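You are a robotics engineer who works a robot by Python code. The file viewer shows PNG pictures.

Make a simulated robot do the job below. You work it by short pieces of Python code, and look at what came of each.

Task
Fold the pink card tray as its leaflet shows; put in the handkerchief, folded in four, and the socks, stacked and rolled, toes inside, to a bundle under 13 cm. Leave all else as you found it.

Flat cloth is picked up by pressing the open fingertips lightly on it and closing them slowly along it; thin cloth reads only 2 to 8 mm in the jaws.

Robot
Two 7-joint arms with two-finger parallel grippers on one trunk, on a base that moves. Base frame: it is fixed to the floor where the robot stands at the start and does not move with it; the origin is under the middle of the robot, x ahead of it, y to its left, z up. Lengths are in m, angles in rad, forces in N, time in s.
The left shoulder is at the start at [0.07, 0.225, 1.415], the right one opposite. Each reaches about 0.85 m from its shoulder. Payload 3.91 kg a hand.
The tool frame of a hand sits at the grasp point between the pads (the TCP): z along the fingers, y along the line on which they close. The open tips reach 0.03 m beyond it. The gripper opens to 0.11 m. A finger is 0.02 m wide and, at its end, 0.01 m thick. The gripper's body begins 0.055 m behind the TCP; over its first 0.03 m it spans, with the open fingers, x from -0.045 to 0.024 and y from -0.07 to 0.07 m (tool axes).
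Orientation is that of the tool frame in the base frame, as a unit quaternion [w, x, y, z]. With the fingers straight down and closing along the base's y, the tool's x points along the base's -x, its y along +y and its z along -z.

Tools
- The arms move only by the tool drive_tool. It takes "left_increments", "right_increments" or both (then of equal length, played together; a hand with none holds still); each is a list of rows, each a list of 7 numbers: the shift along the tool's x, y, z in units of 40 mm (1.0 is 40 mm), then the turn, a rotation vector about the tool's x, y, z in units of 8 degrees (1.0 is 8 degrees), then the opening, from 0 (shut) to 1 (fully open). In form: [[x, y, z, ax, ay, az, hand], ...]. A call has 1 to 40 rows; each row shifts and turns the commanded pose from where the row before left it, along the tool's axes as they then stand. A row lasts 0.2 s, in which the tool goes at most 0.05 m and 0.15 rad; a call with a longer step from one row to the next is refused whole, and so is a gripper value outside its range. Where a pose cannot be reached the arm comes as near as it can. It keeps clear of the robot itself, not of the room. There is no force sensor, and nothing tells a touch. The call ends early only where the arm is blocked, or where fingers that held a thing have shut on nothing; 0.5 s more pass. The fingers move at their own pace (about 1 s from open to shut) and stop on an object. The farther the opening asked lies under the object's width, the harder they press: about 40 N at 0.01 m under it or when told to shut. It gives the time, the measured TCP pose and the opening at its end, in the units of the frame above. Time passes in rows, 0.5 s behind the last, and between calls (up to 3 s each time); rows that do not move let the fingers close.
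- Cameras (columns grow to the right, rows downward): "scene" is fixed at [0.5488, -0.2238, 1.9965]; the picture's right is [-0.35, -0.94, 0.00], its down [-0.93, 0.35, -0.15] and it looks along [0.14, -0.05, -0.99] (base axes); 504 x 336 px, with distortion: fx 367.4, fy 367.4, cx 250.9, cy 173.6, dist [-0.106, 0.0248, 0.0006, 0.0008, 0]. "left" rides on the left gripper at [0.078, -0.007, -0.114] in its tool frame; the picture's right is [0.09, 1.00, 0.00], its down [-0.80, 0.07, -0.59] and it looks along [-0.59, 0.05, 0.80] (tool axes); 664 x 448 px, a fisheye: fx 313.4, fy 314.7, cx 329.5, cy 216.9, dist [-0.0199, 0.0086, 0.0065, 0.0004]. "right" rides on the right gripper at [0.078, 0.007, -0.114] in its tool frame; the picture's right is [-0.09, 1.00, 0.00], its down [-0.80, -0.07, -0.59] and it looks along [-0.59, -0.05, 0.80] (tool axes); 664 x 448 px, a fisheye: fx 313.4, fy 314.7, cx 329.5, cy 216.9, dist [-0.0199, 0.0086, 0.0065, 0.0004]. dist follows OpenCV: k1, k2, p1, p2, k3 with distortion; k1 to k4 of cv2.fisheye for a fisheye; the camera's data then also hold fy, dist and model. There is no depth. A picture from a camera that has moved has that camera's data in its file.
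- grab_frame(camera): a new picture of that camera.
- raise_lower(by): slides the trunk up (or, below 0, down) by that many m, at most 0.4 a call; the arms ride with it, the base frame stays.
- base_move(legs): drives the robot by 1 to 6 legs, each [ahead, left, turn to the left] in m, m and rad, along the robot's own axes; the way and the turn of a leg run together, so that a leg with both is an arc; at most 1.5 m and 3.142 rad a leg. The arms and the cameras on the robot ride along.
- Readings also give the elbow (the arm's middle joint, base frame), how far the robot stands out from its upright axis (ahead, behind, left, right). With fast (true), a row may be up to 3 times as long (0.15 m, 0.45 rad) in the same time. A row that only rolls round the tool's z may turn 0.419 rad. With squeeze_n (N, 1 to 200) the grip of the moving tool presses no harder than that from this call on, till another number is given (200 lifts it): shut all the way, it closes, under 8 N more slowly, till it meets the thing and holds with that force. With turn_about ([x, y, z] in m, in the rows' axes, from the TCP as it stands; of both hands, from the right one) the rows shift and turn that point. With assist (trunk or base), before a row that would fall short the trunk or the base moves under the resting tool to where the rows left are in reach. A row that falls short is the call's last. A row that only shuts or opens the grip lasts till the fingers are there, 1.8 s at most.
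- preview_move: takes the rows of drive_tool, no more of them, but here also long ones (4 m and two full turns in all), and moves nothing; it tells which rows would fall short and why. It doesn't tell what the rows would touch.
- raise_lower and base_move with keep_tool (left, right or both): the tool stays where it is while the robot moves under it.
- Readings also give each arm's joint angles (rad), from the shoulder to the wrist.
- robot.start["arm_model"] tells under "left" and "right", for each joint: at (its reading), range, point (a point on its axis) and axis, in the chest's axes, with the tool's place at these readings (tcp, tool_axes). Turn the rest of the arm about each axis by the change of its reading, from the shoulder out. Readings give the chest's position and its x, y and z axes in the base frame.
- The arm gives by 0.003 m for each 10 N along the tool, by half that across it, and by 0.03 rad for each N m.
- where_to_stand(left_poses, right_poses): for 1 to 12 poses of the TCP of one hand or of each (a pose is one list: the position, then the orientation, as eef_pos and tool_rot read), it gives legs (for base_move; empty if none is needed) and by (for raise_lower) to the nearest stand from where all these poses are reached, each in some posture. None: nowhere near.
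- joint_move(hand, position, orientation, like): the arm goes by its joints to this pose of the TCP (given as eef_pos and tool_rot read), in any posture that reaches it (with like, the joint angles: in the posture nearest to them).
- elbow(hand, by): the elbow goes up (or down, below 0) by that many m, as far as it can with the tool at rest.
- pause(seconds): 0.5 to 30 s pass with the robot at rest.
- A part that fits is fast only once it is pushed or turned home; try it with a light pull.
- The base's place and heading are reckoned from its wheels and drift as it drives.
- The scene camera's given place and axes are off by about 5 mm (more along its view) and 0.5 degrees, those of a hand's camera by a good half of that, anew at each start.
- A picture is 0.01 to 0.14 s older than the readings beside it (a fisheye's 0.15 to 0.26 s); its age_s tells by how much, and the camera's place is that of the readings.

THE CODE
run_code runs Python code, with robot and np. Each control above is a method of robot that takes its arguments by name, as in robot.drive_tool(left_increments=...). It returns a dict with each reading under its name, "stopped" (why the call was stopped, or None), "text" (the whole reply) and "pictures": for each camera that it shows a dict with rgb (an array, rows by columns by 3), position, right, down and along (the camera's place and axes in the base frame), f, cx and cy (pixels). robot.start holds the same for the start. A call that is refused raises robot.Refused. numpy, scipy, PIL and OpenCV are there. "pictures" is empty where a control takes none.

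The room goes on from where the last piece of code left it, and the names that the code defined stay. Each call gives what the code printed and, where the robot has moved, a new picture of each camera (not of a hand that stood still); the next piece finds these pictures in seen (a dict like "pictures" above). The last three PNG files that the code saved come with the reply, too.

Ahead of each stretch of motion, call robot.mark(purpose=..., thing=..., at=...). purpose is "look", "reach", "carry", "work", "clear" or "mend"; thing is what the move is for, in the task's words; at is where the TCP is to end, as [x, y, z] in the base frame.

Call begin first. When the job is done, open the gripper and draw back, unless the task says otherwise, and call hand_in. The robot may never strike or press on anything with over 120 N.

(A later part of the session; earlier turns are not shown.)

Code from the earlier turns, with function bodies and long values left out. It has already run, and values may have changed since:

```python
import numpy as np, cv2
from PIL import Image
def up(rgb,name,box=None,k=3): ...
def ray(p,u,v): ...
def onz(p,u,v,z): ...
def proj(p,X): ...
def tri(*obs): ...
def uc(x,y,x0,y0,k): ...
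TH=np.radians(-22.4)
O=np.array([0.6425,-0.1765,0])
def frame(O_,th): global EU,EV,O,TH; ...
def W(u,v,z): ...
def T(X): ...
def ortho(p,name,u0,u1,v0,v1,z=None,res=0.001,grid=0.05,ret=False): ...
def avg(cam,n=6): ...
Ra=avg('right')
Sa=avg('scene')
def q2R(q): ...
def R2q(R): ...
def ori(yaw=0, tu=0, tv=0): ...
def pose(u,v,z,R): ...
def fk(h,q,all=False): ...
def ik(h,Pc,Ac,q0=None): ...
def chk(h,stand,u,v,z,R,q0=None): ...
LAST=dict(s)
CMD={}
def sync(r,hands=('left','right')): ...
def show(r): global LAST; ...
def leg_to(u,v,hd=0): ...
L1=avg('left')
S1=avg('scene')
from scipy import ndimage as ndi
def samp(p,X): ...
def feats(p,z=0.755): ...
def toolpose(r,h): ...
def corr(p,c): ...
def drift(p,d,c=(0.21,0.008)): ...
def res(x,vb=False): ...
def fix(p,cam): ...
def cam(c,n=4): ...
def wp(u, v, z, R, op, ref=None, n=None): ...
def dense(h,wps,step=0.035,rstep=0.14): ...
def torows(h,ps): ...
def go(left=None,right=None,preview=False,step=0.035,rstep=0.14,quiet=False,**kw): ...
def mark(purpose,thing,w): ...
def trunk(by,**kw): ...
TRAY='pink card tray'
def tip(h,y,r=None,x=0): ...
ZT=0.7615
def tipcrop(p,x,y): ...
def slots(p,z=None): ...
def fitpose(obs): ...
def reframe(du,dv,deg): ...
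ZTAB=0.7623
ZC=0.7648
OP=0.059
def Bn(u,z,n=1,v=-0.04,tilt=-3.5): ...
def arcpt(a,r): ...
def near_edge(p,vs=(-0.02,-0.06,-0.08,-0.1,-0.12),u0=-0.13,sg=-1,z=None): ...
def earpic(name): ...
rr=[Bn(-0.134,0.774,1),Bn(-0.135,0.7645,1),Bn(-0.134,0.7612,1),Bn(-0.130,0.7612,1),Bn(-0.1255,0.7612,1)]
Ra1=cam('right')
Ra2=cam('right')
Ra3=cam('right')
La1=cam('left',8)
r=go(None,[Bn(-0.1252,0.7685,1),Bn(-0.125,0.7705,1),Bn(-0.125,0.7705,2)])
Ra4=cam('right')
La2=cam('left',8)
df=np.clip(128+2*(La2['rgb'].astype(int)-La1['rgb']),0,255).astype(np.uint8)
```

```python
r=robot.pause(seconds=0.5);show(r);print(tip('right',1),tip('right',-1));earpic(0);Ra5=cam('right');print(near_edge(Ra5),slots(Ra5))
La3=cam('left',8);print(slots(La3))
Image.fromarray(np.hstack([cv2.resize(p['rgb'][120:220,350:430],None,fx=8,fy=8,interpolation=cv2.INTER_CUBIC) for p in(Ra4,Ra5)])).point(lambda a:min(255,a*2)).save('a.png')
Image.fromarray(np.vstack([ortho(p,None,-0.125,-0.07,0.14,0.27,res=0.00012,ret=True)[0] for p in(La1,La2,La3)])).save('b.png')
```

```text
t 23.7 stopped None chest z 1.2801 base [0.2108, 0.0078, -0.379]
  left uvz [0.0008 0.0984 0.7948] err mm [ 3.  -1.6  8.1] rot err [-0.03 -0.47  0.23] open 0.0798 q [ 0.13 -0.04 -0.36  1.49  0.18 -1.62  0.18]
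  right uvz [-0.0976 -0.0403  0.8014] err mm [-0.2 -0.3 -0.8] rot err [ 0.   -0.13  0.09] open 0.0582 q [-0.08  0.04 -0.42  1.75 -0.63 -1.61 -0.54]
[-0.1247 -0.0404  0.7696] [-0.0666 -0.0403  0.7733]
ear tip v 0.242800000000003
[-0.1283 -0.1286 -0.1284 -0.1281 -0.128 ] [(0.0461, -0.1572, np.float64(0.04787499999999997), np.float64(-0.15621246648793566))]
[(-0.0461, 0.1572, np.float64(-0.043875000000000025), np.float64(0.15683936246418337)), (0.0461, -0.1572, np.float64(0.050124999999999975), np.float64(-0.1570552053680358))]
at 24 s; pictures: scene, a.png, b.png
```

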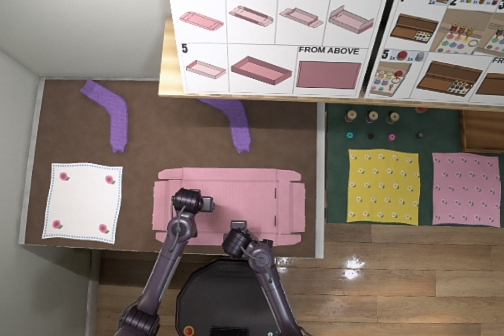

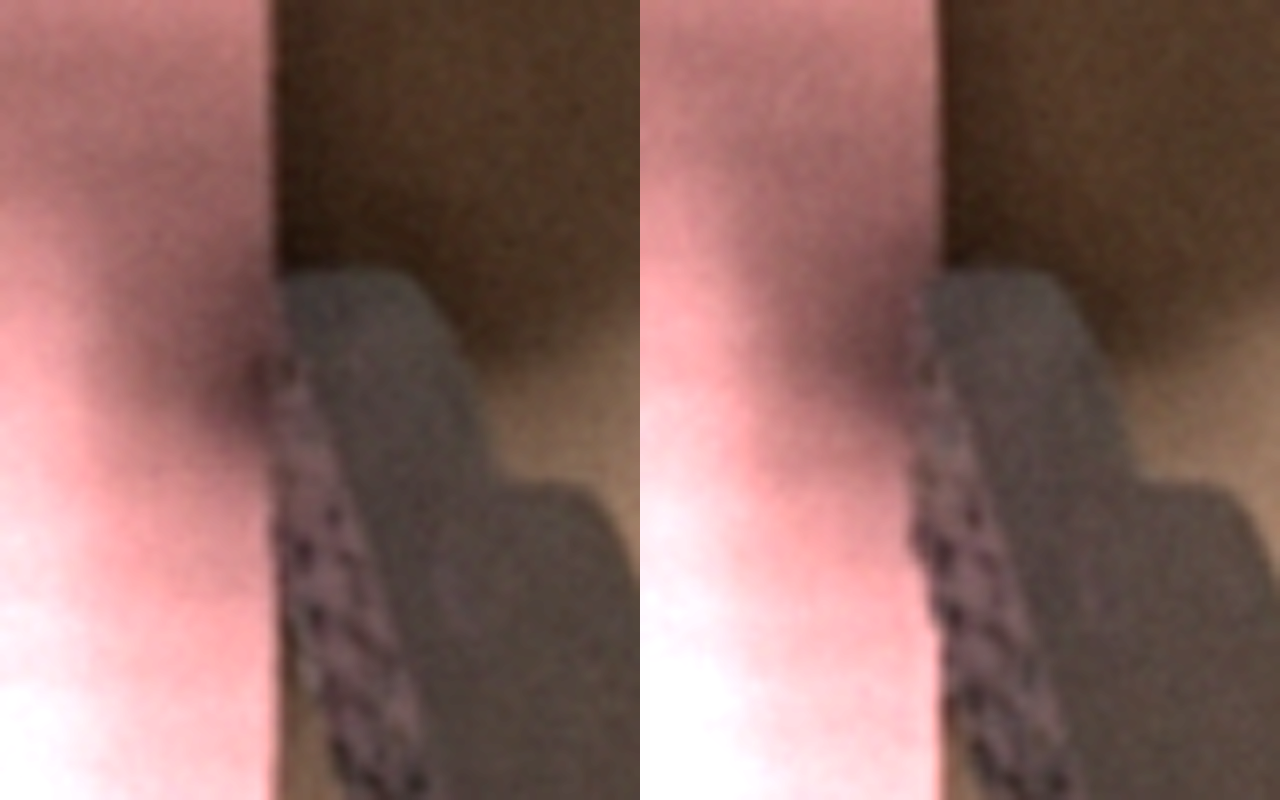

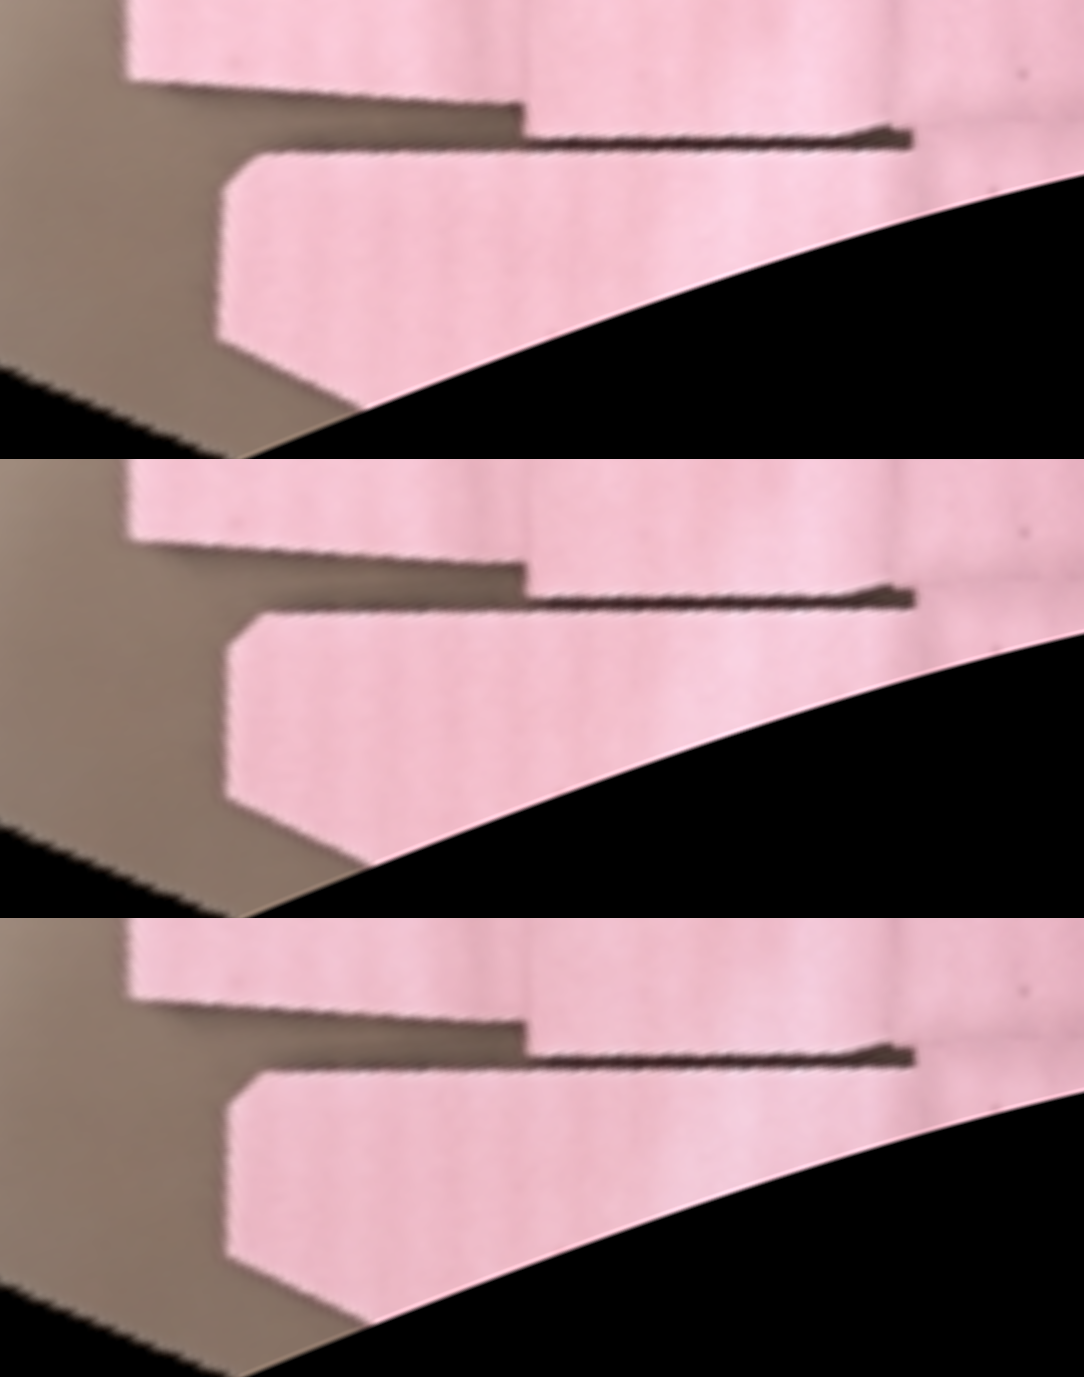

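```python
def hold(h,n=3): p,Rm,g=CMD[h];return dict(p=p,R=Rm,g=g,n=n)
def rep(w,n=3): q=dict(w);q['n']=n;return q
def wallang():
    Lp=cam('left');im,us,vs=ortho(Lp,None,-0.125,-0.07,0.2,0.29,res=0.0001,ret=True);return im
pl,Rl,gl=CMD['left']
l=[dict(p=pl+[0,0,-0.008],R=Rl,g=gl,n=3)]
rr=[Bn(-0.133,0.769,1),Bn(-0.133,0.7635,1),Bn(-0.1315,0.7622,1),Bn(-0.127,0.7622,1),Bn(-0.1225,0.7622,1)];rr+=[rep(rr[-1],2)]
rr+=[Bn(-0.1225,0.7652,1,tilt=-6),Bn(-0.1225,0.768,1,tilt=-10)];rr+=[rep(rr[-1],4)]
mark('mend',TRAY,rr[-1])
r=go(l,rr);print(tip('right',1),tip('right',-1))
im1=wallang();Image.fromarray(im1).save('a.png');Ra6=cam('right');print(near_edge(Ra6))
```

```text
t 26.4 stopped None chest z 1.2801 base [0.2107, 0.0078, -0.379]
  left uvz [0.0008 0.0983 0.7947] err mm [ 3.1 -1.8 16. ] rot err [-0.01 -0.58  0.23] open 0.0798 q [ 0.13 -0.04 -0.36  1.48  0.18 -1.61  0.18]
  right uvz [-0.1025 -0.0405  0.8   ] err mm [-3.9 -0.5 -2.7] rot err [-0.18  0.49  0.27] open 0.059 q [-0.06  0.18 -0.55  1.81 -0.58 -1.5  -0.43]
[-0.1267 -0.0407  0.7655] [-0.0685 -0.0404  0.7753]
[-0.1275 -0.127  -0.1268 -0.1266 -0.1264]
at 26 s; pictures: scene, right, a.png
```

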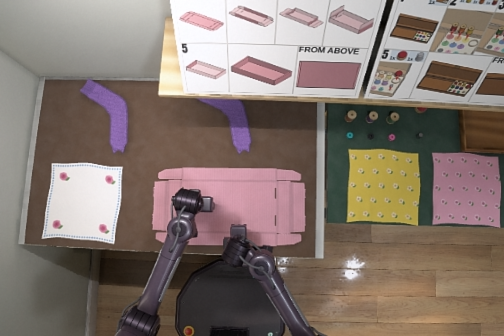

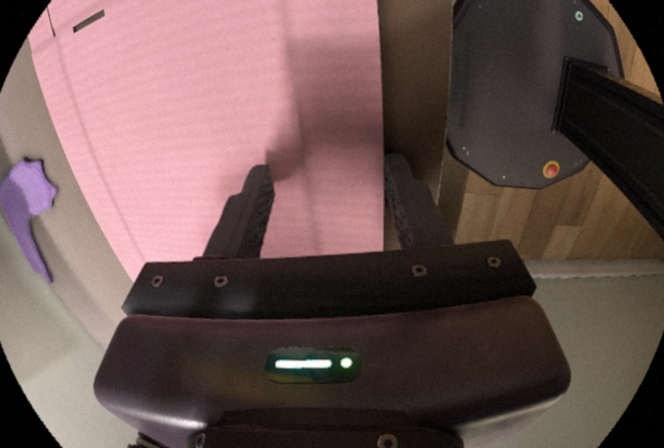

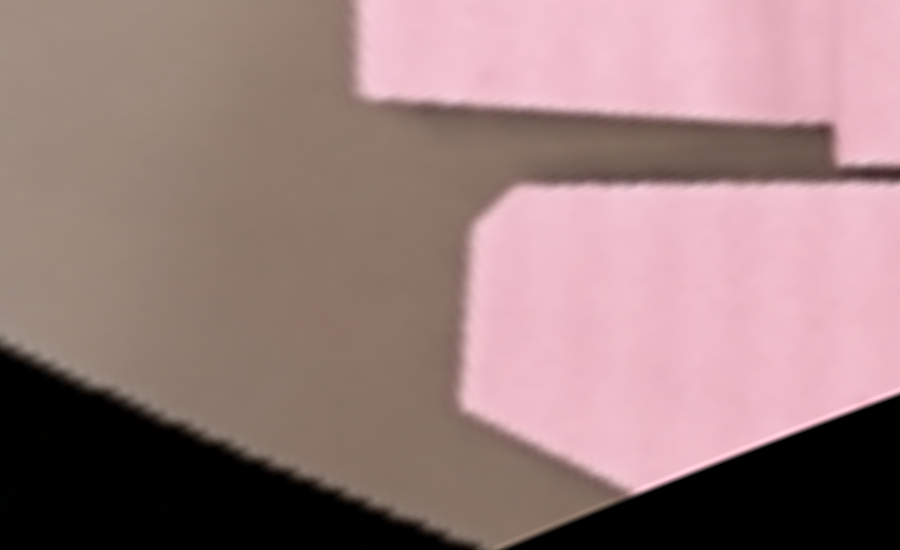

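```python
UH=-0.0835
def ap(a,r,uh=None,sg=-1):
    a=np.radians(a);return ((UH if uh is None else uh)+sg*r*np.cos(a),ZTAB+0.0005+r*np.sin(a))
rr=[Bn(*ap(a,r_),1,tilt=t) for a,r_,t in[(12,.0395,-14),(18,.0395,-18),(26,.0398,-20),(36,.040,-20),(46,.0405,-20)]]
rr+=[rep(rr[-1],3)]
mark('work',TRAY,rr[-1])
r=go(None,rr);print(tip('right',1),tip('right',-1))
Lp=cam('left');up(Lp['rgb'],'a.png',k=2)
```

```text
t 28.7 stopped None chest z 1.2801 base [0.2107, 0.0078, -0.379]
  left uvz [0.001  0.0982 0.7946] err mm [ 3.2 -1.9 15.9] rot err [-0.01 -0.58  0.23] open 0.0798 q [ 0.13 -0.04 -0.36  1.48  0.18 -1.61  0.18]
  right uvz [-0.094  -0.0405  0.829 ] err mm [ 0.2 -0.5 -1.2] rot err [-0.26 -0.    0.23] open 0.0582 q [ 0.06  0.4  -0.78  1.93 -0.46 -1.43 -0.27]
[-0.1111 -0.0407  0.7909] [-0.0564 -0.0404  0.8108]
at 29 s; pictures: scene, right, a.png
```

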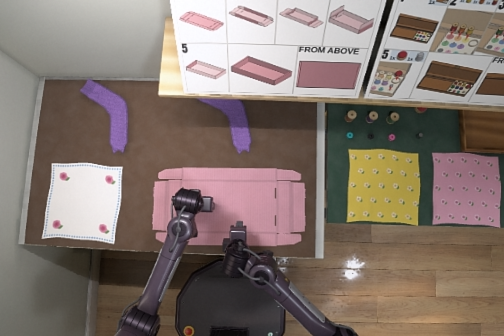

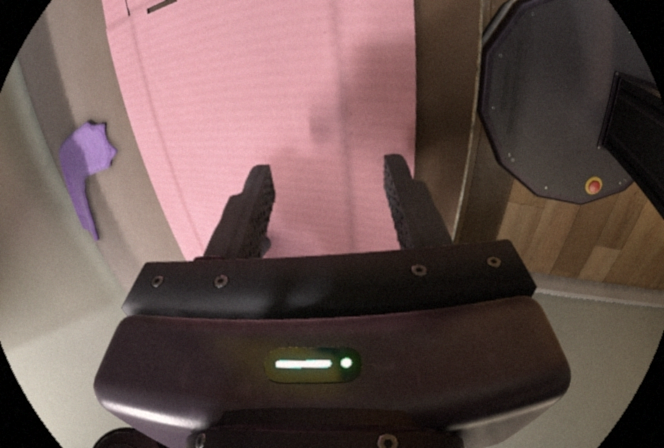

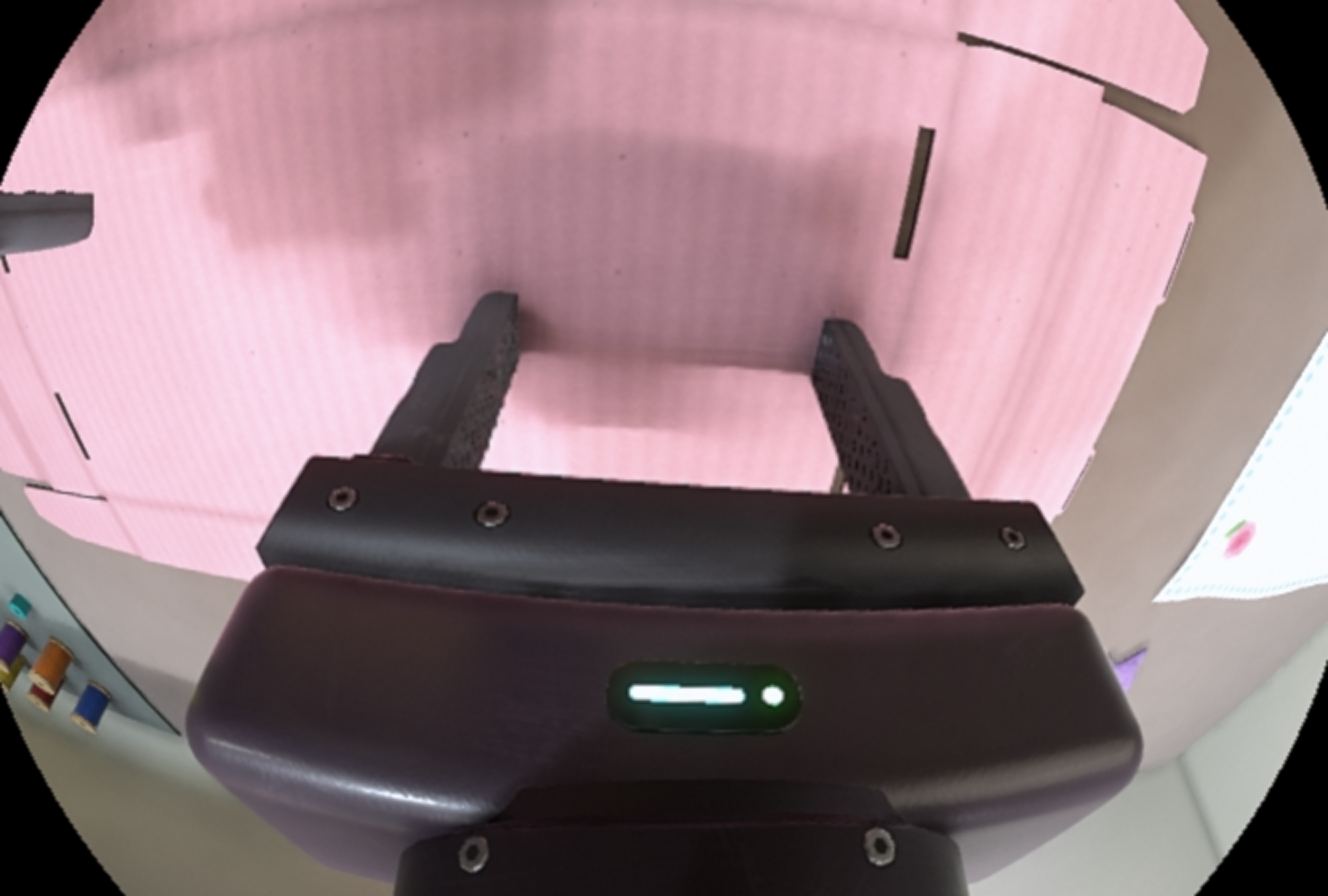

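```python
Image.fromarray(wallang()).save('a.png')
Rp=cam('right');Lp=cam('left');Sp=cam('scene')
print(near_edge(Rp,(-0.06,-0.08,-0.1,-0.12,-0.14)))
for p in(Rp,Lp,Sp): print(np.array(slots(p)))
ortho(Rp,'b.png',-0.19,0.15,-0.2,0.1,res=0.0003,grid=0.02)
```

```text
[-0.1248 -0.1247 -0.1243 -0.1241 -0.118 ]
[]
[[-0.0461  0.1572 -0.0438  0.1565]
 [ 0.0461 -0.1572  0.051  -0.1575]]
[[-0.0461 -0.1572 -0.0419 -0.1581]
 [ 0.0461 -0.1572  0.05   -0.1569]]
at 29 s; pictures: a.png, b.png
```

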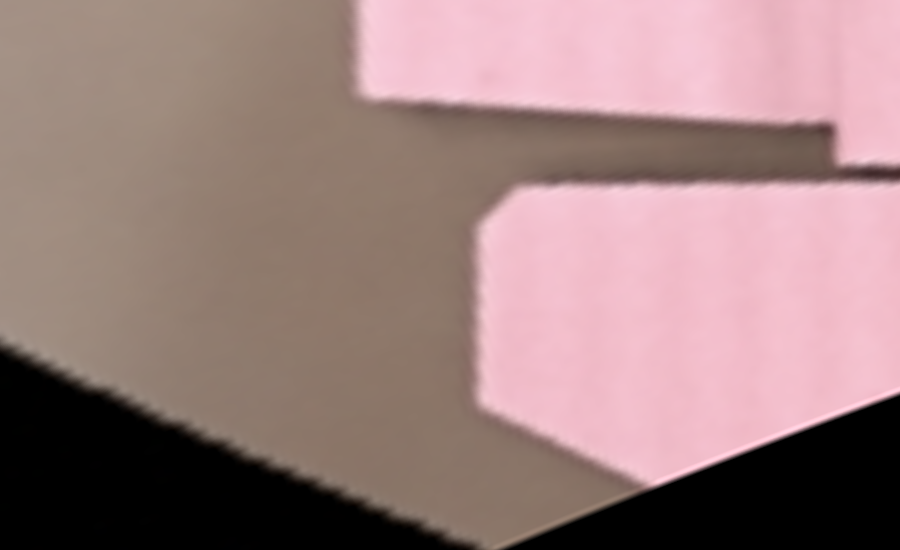

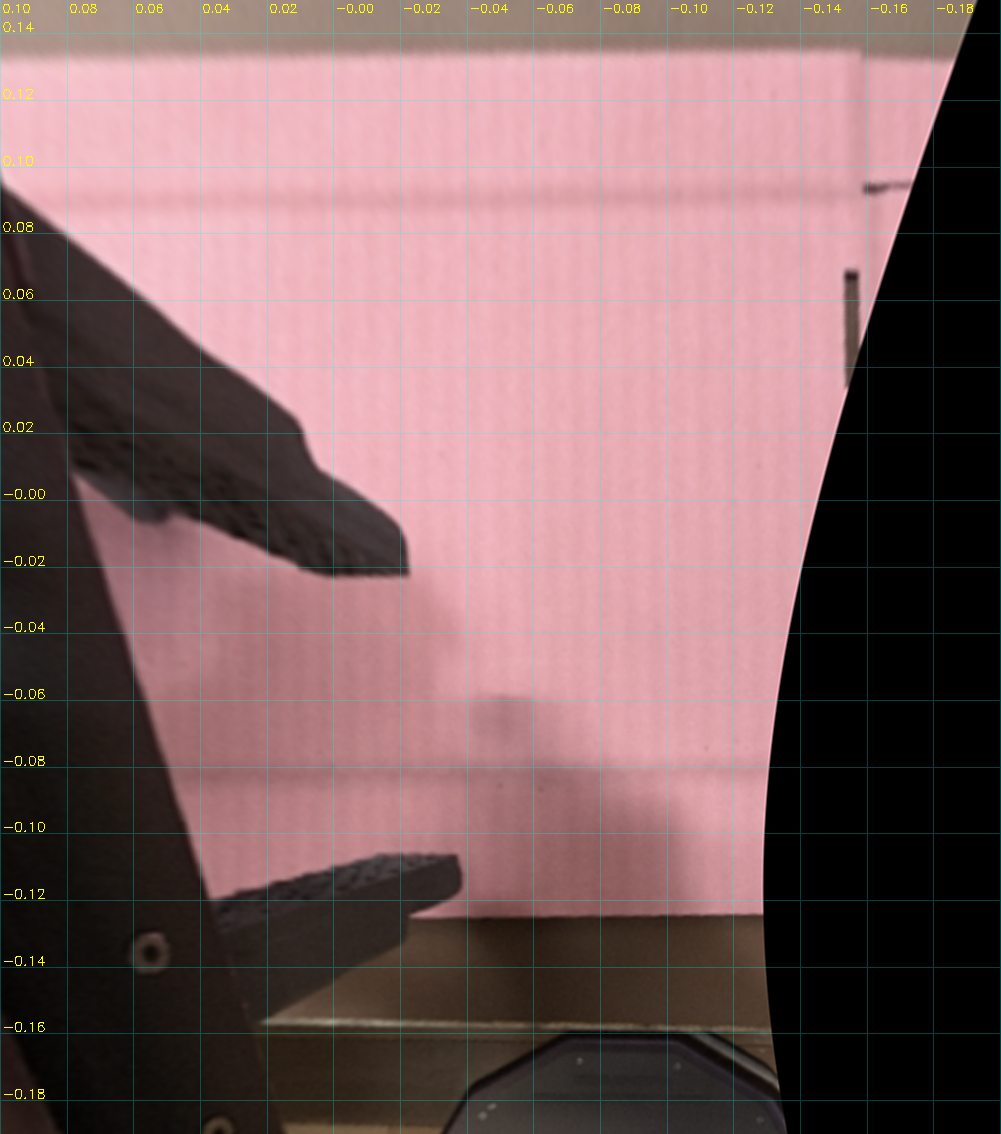

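```python
for p,vs in((Rp,(0.01,-0.02,-0.06,-0.1,-0.12)),(fix(Sa,'scene'),(0.6,0.45,0.3,0.2,0.1,0,-0.1)),(fix(L1,'left'),(0.25,0.3,0.35,0.4))):
    d=np.arange(-0.175,-0.14,0.0002);o=[]
    for v in vs:
        val,_=samp(p,[W(t,v,ZT-0.002) for t in d]);g=ndi.gaussian_filter1d(np.nan_to_num(val.sum(1)),2);o.append((v,round(d[np.argmax(g)],4),round(d[np.argmax(abs(np.gradient(g)))],4)))
    print(o)
# rim: front inner top corner
up(Ra['rgb'],'a.png',(200,0,320,120),8)
up(S1['rgb'],'b.png',(300,220,345,275),16)
```

```text
[(0.01, np.float64(-0.1564), np.float64(-0.1576)), (-0.02, np.float64(-0.1572), np.float64(-0.158)), (-0.06, np.float64(-0.1576), np.float64(-0.1646)), (-0.1, np.float64(-0.1584), np.float64(-0.1594)), (-0.12, np.float64(-0.1588), np.float64(-0.1682))]
[(0.6, np.float64(-0.1744), np.float64(-0.152)), (0.45, np.float64(-0.1514), np.float64(-0.153)), (0.3, np.float64(-0.1532), np.float64(-0.1582)), (0.2, np.float64(-0.156), np.float64(-0.1576)), (0.1, np.float64(-0.1564), np.float64(-0.1584)), (0, np.float64(-0.175), np.float64(-0.1686)), (-0.1, np.float64(-0.1614), np.float64(-0.1632))]
[(0.25, np.float64(-0.1528), np.float64(-0.1544)), (0.3, np.float64(-0.1514), np.float64(-0.1532)), (0.35, np.float64(-0.1508), np.float64(-0.152)), (0.4, np.float64(-0.1496), np.float64(-0.1512))]
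at 29 s; pictures: a.png, b.png
```

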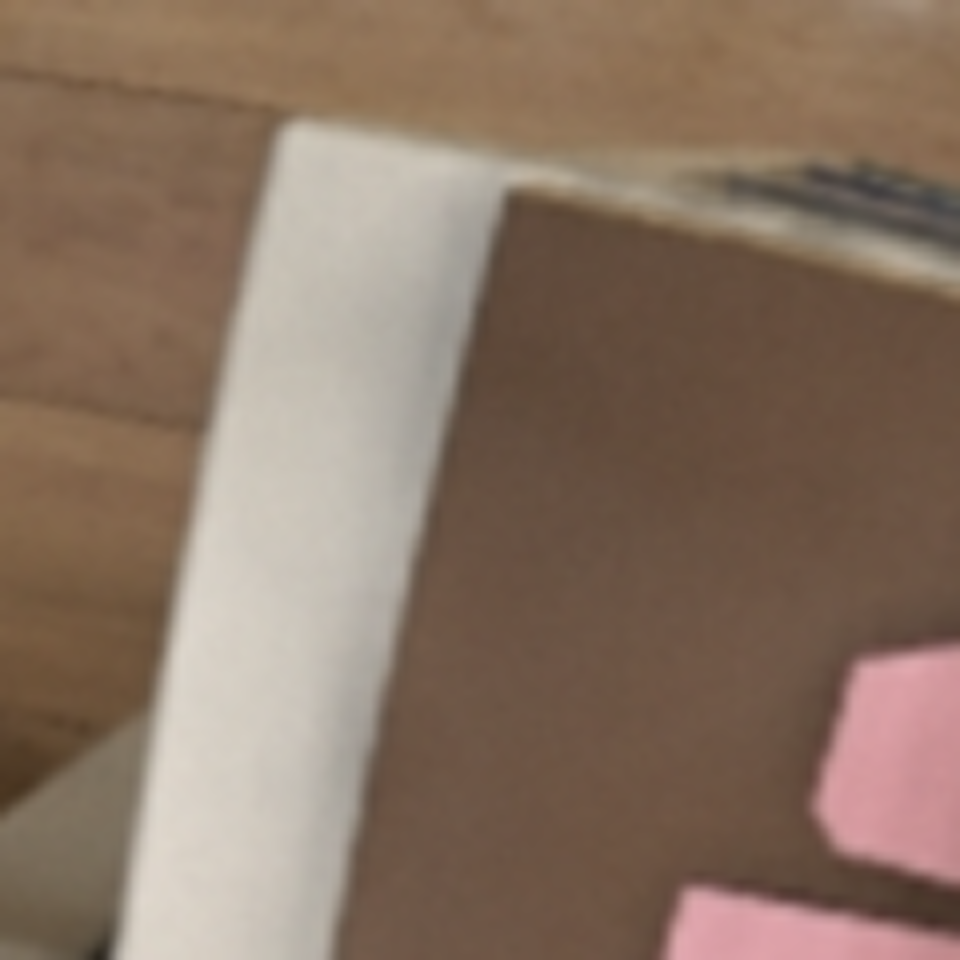

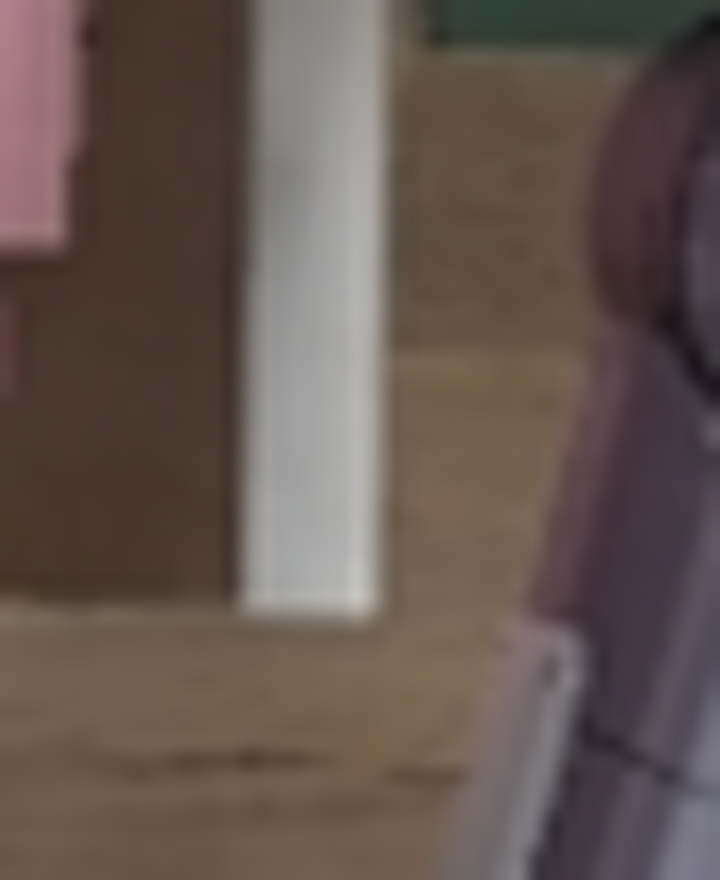

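```python
reframe(-0.132,0,-1.1)
UE=-0.025
OH=0.09
l=[wp(0.132,0.0975,ZC+0.042,ori(-3),0.08,n=2),wp(0.132,0.0975,ZC+0.040,ori(-88.25),OH,n=10),wp(0.132,0.0975,ZC+0.0265,ori(-88.25),OH,n=2)]
l2=[wp(0.128,0.0974,ZC+0.0265,ori(-88.3),OH,n=1),wp(0.115,0.0972,ZC+0.0265,ori(-88.5),OH,n=1),wp(0.015,0.0953,ZC+0.0265,ori(-89.8,0.5),OH,n=6),wp(0.0,0.095,ZC+0.0265,ori(-90,0.6),OH,n=2)]
def Bn(u,z,n=1,v=-0.045,tilt=-20,s=0): return wp(u,v,z,ori(90,tilt,0),OP,ref=[0,OP/2,0.03-s],n=n)
rr=[Bn(-0.150,0.790,16)]
go(l+l2,rr,preview=True)
mark('reach',TRAY,l[-1])
r=go(l,[Bn(-0.10,0.792,14)])
mark('carry',TRAY,l2[-1])
r=go(l2+[rep(l2[-1],2)],[Bn(-0.150,0.790,10)])
Rp=cam('right');Lp=cam('left');Sp=cam('scene')
for p in(Rp,Lp,Sp): print(np.array(slots(p)))
ortho(Sp,'a.png',-0.2,0.2,-0.35,0.35,res=0.0005)
```

```text
25 rows: left hand would fall short: row 7, 8, 9, 10, 11, 12, 13 (row 7: the arm would meet the robot's body; short by 0.0 m and 0.122 rad; another posture of the arm reaches the last pose; with assist the robot looks for a place from which the rows are in reach)
t 33.7 stopped None chest z 1.2802 base [0.2107, 0.0078, -0.379]
  left uvz [0.1324 0.0965 0.8049] err mm [ 0.4 -1.  13.6] rot err [-0.06 -0.1  26.31] open 0.0858 q [ 0.32 -0.12 -0.04  1.26 -1.46 -1.67  0.45]
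  right uvz [-0.0479 -0.0437  0.8295] err mm [34.7  1.3 -0.8] rot err [-0.06 -0.16  0.36] open 0.0582 q [ 0.13  0.64 -1.14  2.13 -0.33 -1.45 -0.03]
t 34.4 stopped None chest z 1.2802 base [0.2107, 0.0078, -0.379]
  left uvz [0.1325 0.096  0.805 ] err mm [132.5   1.   13.7] rot err [ 0.08 -0.68 28.06] open 0.0897 q [ 0.32 -0.12 -0.04  1.26 -1.46 -1.67  0.45]
  right uvz [-0.0524 -0.044   0.8296] err mm [80.1  1.   1.3] rot err [-0.22 -0.19  0.34] open 0.0582 q [ 0.14  0.65 -1.16  2.14 -0.32 -1.46 -0.01]
[]
[]
[]
at 34 s; pictures: scene, right, left, a.png
```

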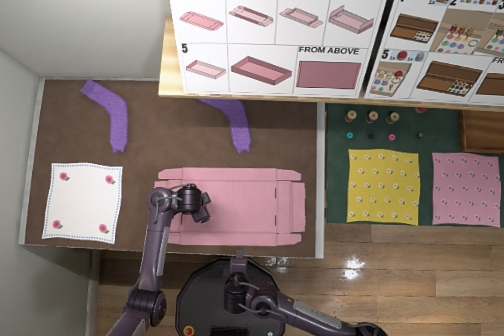

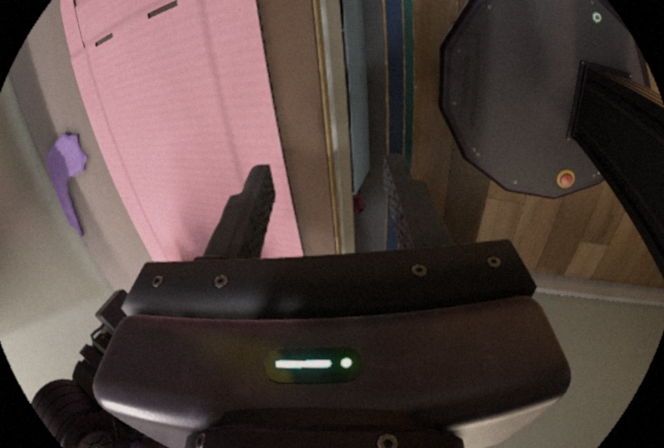

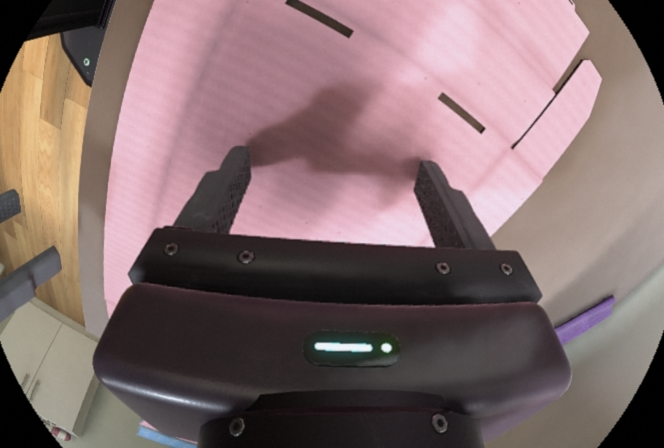

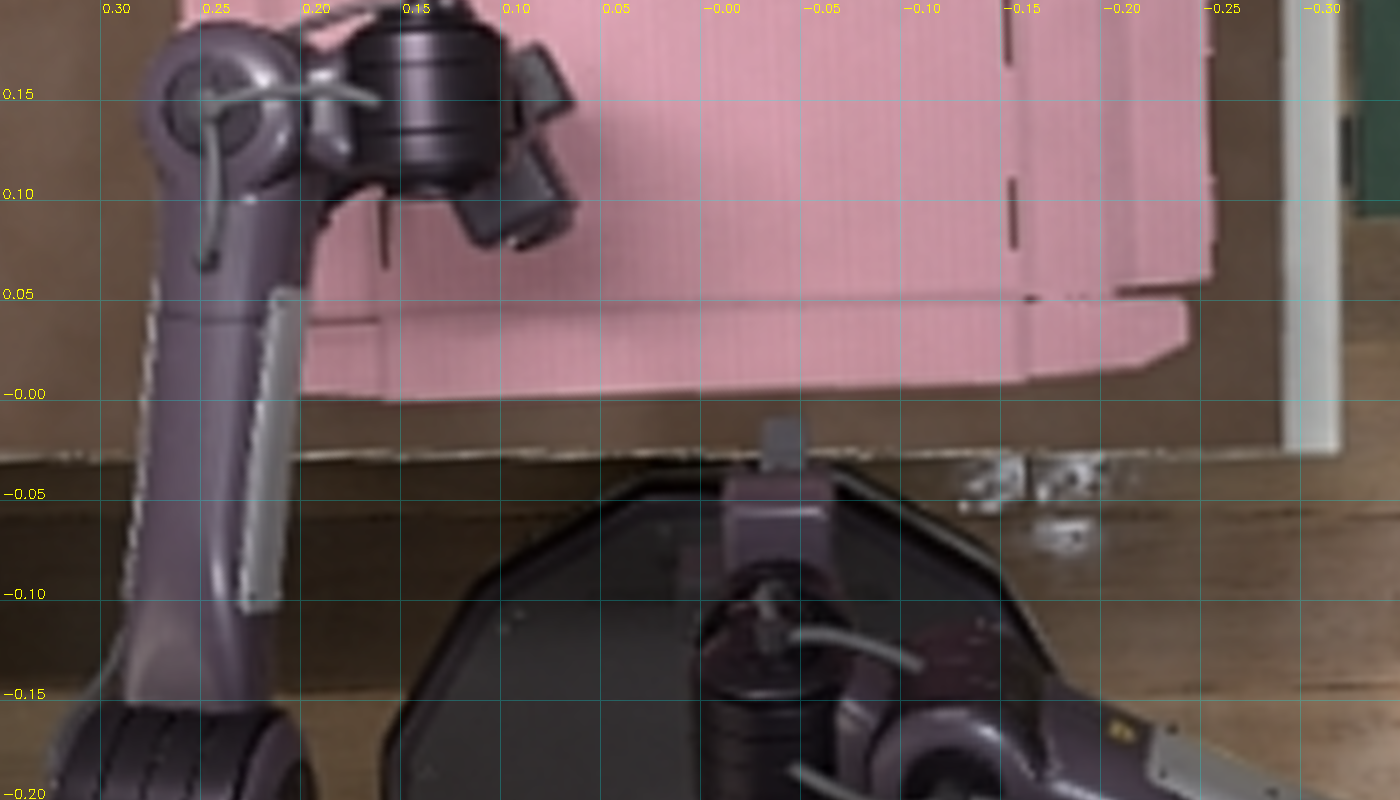

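```python
print(r['text'][:600])
sync(LAST)
_go=go
class Short(Exception): pass
def pv(left=None,right=None,step=0.035,rstep=0.14):
    D={h:dense(h,w,step,rstep) for h,w in(('left',left),('right',right)) if w}
    n=max(len(d) for d in D.values())
    for h in D: D[h]+=[D[h][-1]]*(n-len(D[h]))
    return n,robot.preview_move(**{h+'_increments':torows(h,D[h][:40]) for h in D})['text']
def go(left=None,right=None,step=0.035,rstep=0.14,force=False,**kw):
    n,t=pv(left,right,step,rstep)
    if not force and not t.startswith('every row is in reach'): raise Short(f'{n} rows: '+t)
    r=_go(left,right,step=step,rstep=rstep,**kw)
    if r['stopped'] or 'short' in r['text'].lower():
        print(r['text']);sync(r,[h for h,w in(('left',left),('right',right)) if w]);raise Short('fell short')
    return r
def yaw_of(h):
    x=CMD[h][1].apply([1,0,0]);return np.degrees(np.arctan2(-(x@EV),-(x@EU)))
Y=yaw_of('left');print(Y)
l=[wp(0.132,0.105,ZC+0.036,ori(Y+0.5),OH,n=1),wp(0.132,0.105,ZC+0.0265,ori(Y+0.5),OH,n=2)]
l2=[wp(0.128,0.1049,ZC+0.0265,ori(Y+0.4),OH,n=1),wp(0.115,0.1047,ZC+0.0265,ori(Y+0.2),OH,n=1),wp(0.015,0.1028,ZC+0.0265,ori(Y-1.1,0.5),OH,n=6),wp(0.0,0.1025,ZC+0.0265,ori(Y-1.25,0.6),OH,n=2)]
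rr=[Bn(-0.150,0.790,10)]
print(pv(l+l2,rr))
```

```text
t: 34.4
left_eef_pos: [0.6791, -0.0881, 0.805]
left_tool_rot: [0.001, 0.668, 0.744, 0.0]
left_opening: 0.0897
left_joint angles: [0.319, -0.122, -0.044, 1.262, -1.456, -1.672, 0.45]
left_elbow: [0.447, 0.112, 1.004]
left hand out of reach, approached as far as the arm can: row 1 (row 1: the arm would meet the robot's body; short by 0.004 m and 0.0 rad)
right_eef_pos: [0.4553, -0.1491, 0.8296]
right_tool_rot: [0.097, -0.554, 0.814, -0.146]
right_opening: 0.0582
right_joint angles: [0.14, 0.648, -1.164, 2.136, -0.319, -1.456, -0.01]
right_elbow: [0.167, -0.4, 1.033]
left joints allow a turn abou
-61.941830037570845
(13, "left hand would fall short: row 7, 8, 9, 10, 11, 12, 13 (row 7: the arm would meet the robot's body; short by 0.017 m and 0.0 rad; another posture of the arm reaches the last pose; with assist the robot looks for a place from which the rows are in reach)")
at 34 s; pictures: scene
```

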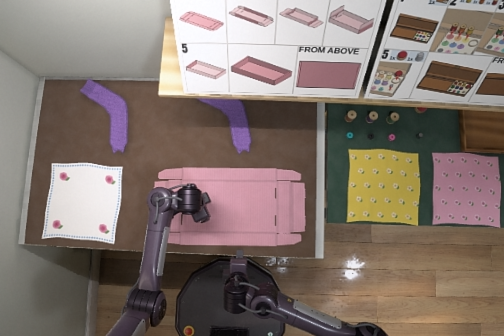

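```python
print(r['text'][560:])
def drag(Y0,tv=0,v=0.105):
    l=[wp(0.132,v,ZC+0.038,ori(Y0,0,tv),OH,n=2),wp(0.132,v,ZC+0.0265,ori(Y0,0,tv),OH,n=1)]
    l2=[wp(0.0,v-0.0025,ZC+0.0265,ori(Y0-1.75,0.6,tv),OH,n=8)]
    return l+l2
for Y0 in(-62,-55,-45,-35): print(Y0,pv(drag(Y0)))
for tv in(10,20):
    print(tv,pv([wp(0.10,0.105,ZC+0.045,ori(-62,0,tv),OH,n=3),wp(0.10,0.105,ZC+0.045,ori(-110,0,tv),OH,n=6)]+drag(-90)))
```

```text
.4, 1.033]
left joints allow a turn about the tool's z of: [0.0, -4.887]
right joints allow a turn about the tool's z of: [4.538, -4.014]
trunk travel left (down, up): [-0.775, 0.165]
robot x, y, heading: [0.2107, 0.0078, -0.379]
stands out: [0.53, 0.26, 0.29, 0.46]
chest position: [0.2107, 0.0033, 1.2802]
chest axes: [[0.9286, -0.3711, -0.0029], [0.3711, 0.9286, 0.0005], [0.0025, -0.0015, 1.0]]
-62 (11, "left hand would fall short: row 6, 7, 8, 9, 10, 11 (row 6: the arm would meet the robot's body; short by 0.017 m and 0.0 rad; another posture of the arm reaches the last pose; with assist the robot looks for a place from which the rows are in reach)")
-55 (11, "left hand would fall short: row 6, 7, 8, 9, 10, 11 (row 6: the arm would meet the robot's body; short by 0.017 m and 0.0 rad; another posture of the arm reaches the last pose; with assist the robot looks for a place from which the rows are in reach)")
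-45 (12, "left hand would fall short: row 8, 9, 10, 11, 12 (row 8: the arm would meet the robot's body; short by 0.015 m and 0.0 rad; another posture of the arm reaches the last pose; with assist the robot looks for a place from which the rows are in reach)")
-35 (13, 'every row is in reach')
10 (21, "left hand would fall short: row 1, 2, 3, 4, 5, 6, 7, 8, 9, 10, 11, 12, 16, 17, 18, 19, 20, 21 (row 1: the arm would meet the robot's body; short by 0.011 m and 0.052 rad; another posture of the arm reaches the last pose; with assist the robot looks for a place from which the rows are in reach)")
20 (22, "left hand would fall short: row 1, 2, 3, 4, 5, 6, 7, 8, 9, 10, 11, 12, 13, 19 (row 1: the arm would meet the robot's body; short by 0.003 m and 0.035 rad; another posture of the arm reaches the last pose; with assist the robot looks for a place from which the rows are in reach)")
at 34 s; pictures: scene
```

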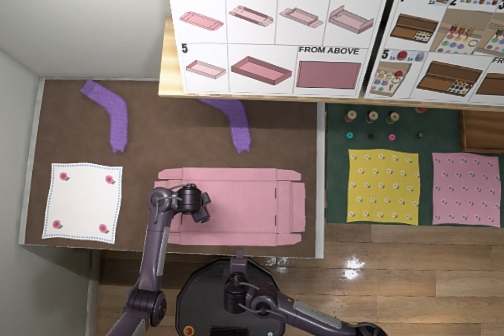

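```python
mark('mend',TRAY,CMD['left'][0])
r=robot.elbow(hand='left',by=0.03);sync(r,('left',));show(r);print(r['left_elbow'],T(r['left_elbow']))
print([x for x in r['text'].split('\n') if 'allow' in x])
for Y0 in(-62,-88.25): print(Y0,pv(drag(Y0,v=0.0975),[Bn(-0.150,0.790,10)]))
```

```text
t 34.9 stopped None chest z 1.2802 base [0.2107, 0.0078, -0.379]
  left uvz [0.1325 0.096  0.805 ] err mm [0. 0. 0.] rot err [0. 0. 0.] open 0.0897 q [ 0.32 -0.12 -0.04  1.26 -1.46 -1.67  0.45]
  right uvz [-0.0524 -0.0439  0.8296] err mm [-0.   0.1  0. ] rot err [0.16 0.03 0.03] open 0.0582 q [ 0.14  0.65 -1.16  2.14 -0.32 -1.46 -0.01]
[0.447, 0.112, 1.004] [-0.1575  0.1951  1.004 ]
[]
-62 (11, "left hand would fall short: row 6, 7, 8, 9, 10, 11 (row 6: the arm would meet the robot's body; short by 0.017 m and 0.0 rad; another posture of the arm reaches the last pose; with assist the robot looks for a place from which the rows are in reach)")
-88.25 (13, "left hand would fall short: row 1, 2, 3, 4 (row 1: the arm would meet the robot's body; short by 0.001 m and 0.122 rad; another posture of the arm reaches the last pose; with assist the robot looks for a place from which the rows are in reach)")
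at 35 s; pictures: scene
```

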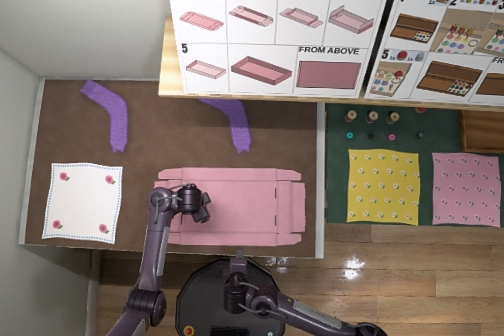

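```python
mark('mend',TRAY,CMD['left'][0])
r=trunk(0.07,keep_tool='both');print(r['text'][:300])
print([x for x in r['text'].split('\n') if 'allow' in x])
for Y0 in(-62,-88.25): print(Y0,pv(drag(Y0,v=0.0975),[Bn(-0.150,0.790,10)]))
```

```text
t 36.6 stopped None chest z 1.3504 base [0.2107, 0.0078, -0.379]
  left uvz [0.1325 0.0969 0.8042] err mm [0. 0. 0.] rot err [0. 0. 0.] open 0.0897 q [ 0.38  0.13 -0.47  1.13 -1.06 -1.25  0.36]
  right uvz [-0.0527 -0.0432  0.8287] err mm [0. 0. 0.] rot err [0. 0. 0.] open 0.0582 q [ 0.35  0.64 -1.47  1.92 -0.19 -1.28  0.1 ]
t: 36.6
left_eef_pos: [0.6794, -0.0873, 0.8042]
left_tool_rot: [0.001, 0.668, 0.744, 0.001]
left_opening: 0.0897
left_joint angles: [0.38, 0.127, -0.471, 1.126, -1.065, -1.255, 0.365]
left_elbow: [0.485, 0.168, 1.08]
right_eef_pos: [0.4553, -0.1482, 0.8287]
right_tool_rot: [0.097, -0.554, 0.814, -0.
[]
-62 (11, 'every row is in reach')
-88.25 (13, 'every row is in reach')
at 37 s; pictures: scene
```

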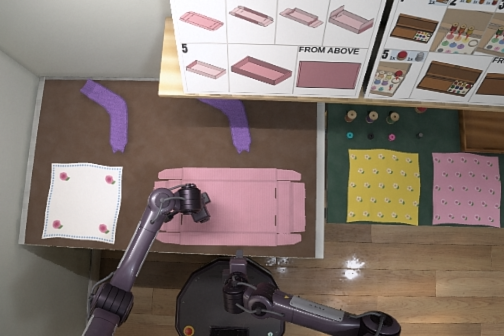

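```python
l=[wp(0.132,0.0975,ZC+0.036,ori(-88.25),OH,n=4),wp(0.132,0.0975,ZC+0.0265,ori(-88.25),OH,n=2)]
l2=[wp(0.128,0.0974,ZC+0.0265,ori(-88.3),OH,n=1),wp(0.115,0.0972,ZC+0.0265,ori(-88.5),OH,n=1),wp(0.015,0.0953,ZC+0.0265,ori(-89.8,0.5),OH,n=5),wp(0.0,0.095,ZC+0.0265,ori(-90,0.6),OH,n=2)]
mark('carry',TRAY,l2[-1])
r=go(l+l2+[rep(l2[-1],3)],[Bn(-0.150,0.785,13)])
Rp=cam('right');Lp=cam('left');Sp=cam('scene')
for p in(Rp,Lp,Sp): print(np.array(slots(p)))
ortho(Sp,'a.png',-0.2,0.2,-0.35,0.35,res=0.0005)
print(near_edge(Rp,(-0.06,-0.08,-0.1,-0.12)));print(tip('left',1),tip('left',-1))
```

```text
t 40.2 stopped None chest z 1.3503 base [0.2107, 0.0078, -0.379]
  left uvz [0.0007 0.0953 0.7947] err mm [0.7 0.3 3.4] rot err [-0.07 -0.69 -0.44] open 0.0902 q [ 0.13  0.33 -0.66  1.54 -1.2  -1.2   0.25]
  right uvz [-0.132  -0.0454  0.8236] err mm [ 0.5 -0.4  0.3] rot err [ 0.35 -0.09 -0.15] open 0.0582 q [ 0.56  0.62 -1.95  2.    0.09 -1.34  0.23]
[]
[[0.0461 0.1572 0.0372 0.1551]]
[]
[-0.1335 -0.1335 -0.1336 -0.1333]
[0.0458 0.0949 0.7648] [-0.0444  0.0956  0.7646]
at 40 s; pictures: scene, right, left, a.png
```

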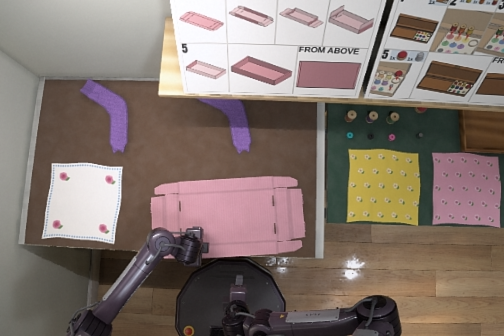

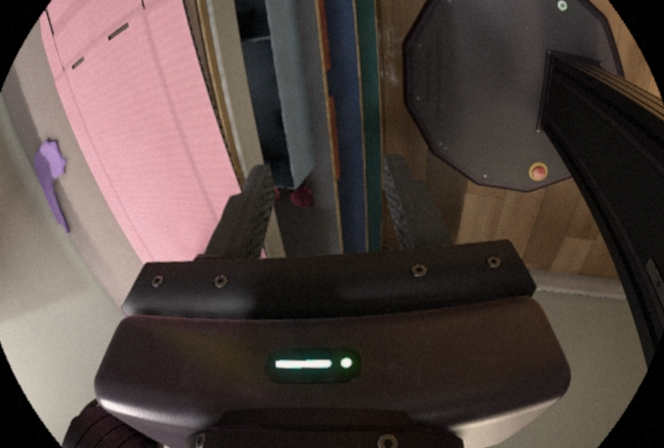

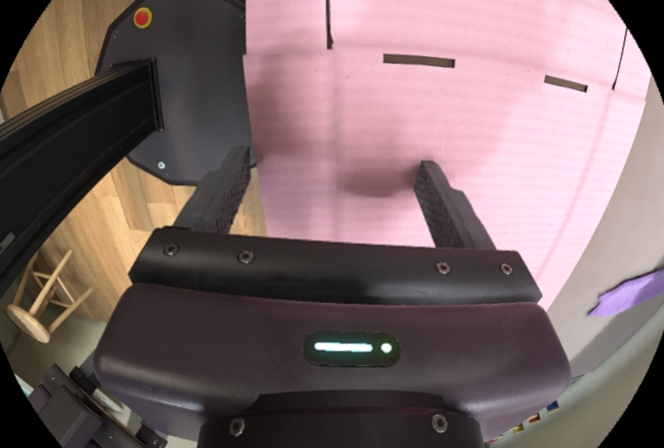

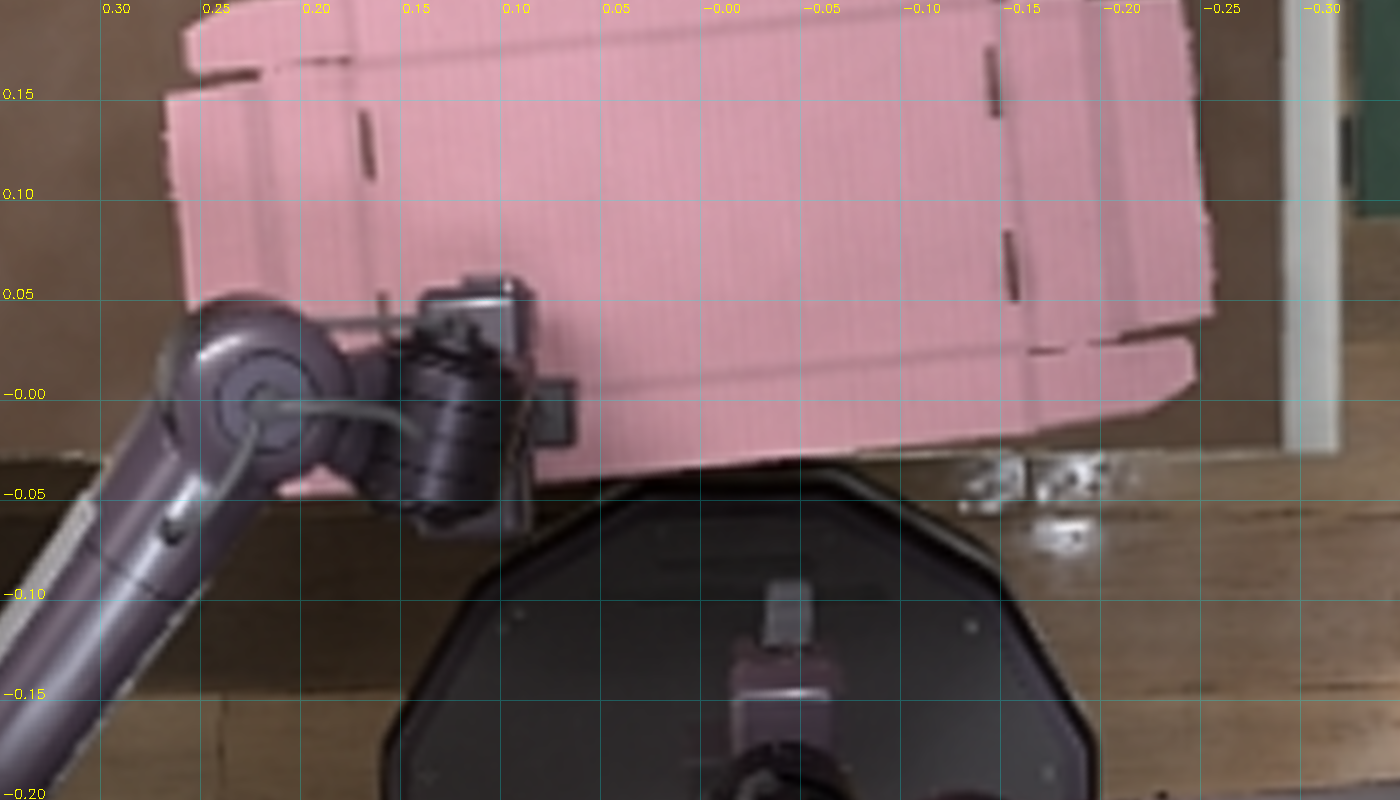

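```python
TAB=(O.copy(),TH)   # table-aligned frame, front edge at u=-0.025
reframe(0.0975,0.0075,5.2)
for p in(Rp,Lp,Sp): print(np.array(slots(p)))
d,t=fitpose(slots(Lp)+slots(Sp));reframe(d[0],d[1],np.degrees(t))
print(near_edge(Lp,(0.11,0.13,0.15)),near_edge(Rp,(-0.02,-0.06,-0.1)))
def table_edge_u(v):
    o,th=TAB;eu=np.array([np.cos(th),np.sin(th),0]);return (-0.025-(W(0,v,0)-o)@eu)/(EU@eu)
print([(v,round(table_edge_u(v),4)) for v in(0,0.05,0.1,0.15)])
print(tip('left',1),tip('left',-1),yaw_of('left'),T(CMD['right'][0]))
ortho(Lp,'a.png',-0.16,0.15,0.0,0.22,res=0.0003,grid=0.02)
```

```text
[[-0.0461 -0.1572 -0.0441 -0.1583]
 [ 0.0461 -0.1572  0.0479 -0.1575]]
[[-0.0461  0.1572 -0.0465  0.1524]
 [ 0.0461  0.1572  0.0457  0.153 ]]
[[-0.0461 -0.1572 -0.0455 -0.1596]
 [ 0.0461 -0.1572  0.0465 -0.1591]
 [ 0.0461  0.1572  0.0439  0.156 ]]
pose [-0.0002 -0.003 ] 0.3097159361764824 res [-0.7  1.6 -0.7  1.5  0.  -0.8  0.2 -0.8  1.1 -1.5]
[-0.1315 -0.1295 -0.1295] [-0.1295 -0.1296 -0.1288]
[(0, np.float64(-0.1231)), (0.05, np.float64(-0.1183)), (0.1, np.float64(-0.1135)), (0.15, np.float64(-0.1086))]
[-0.0428  0.0949  0.7648] [-0.1325  0.1043  0.7646] -95.50971593617648 [-0.2338 -0.0272  0.8233]
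at 40 s; pictures: a.png
```

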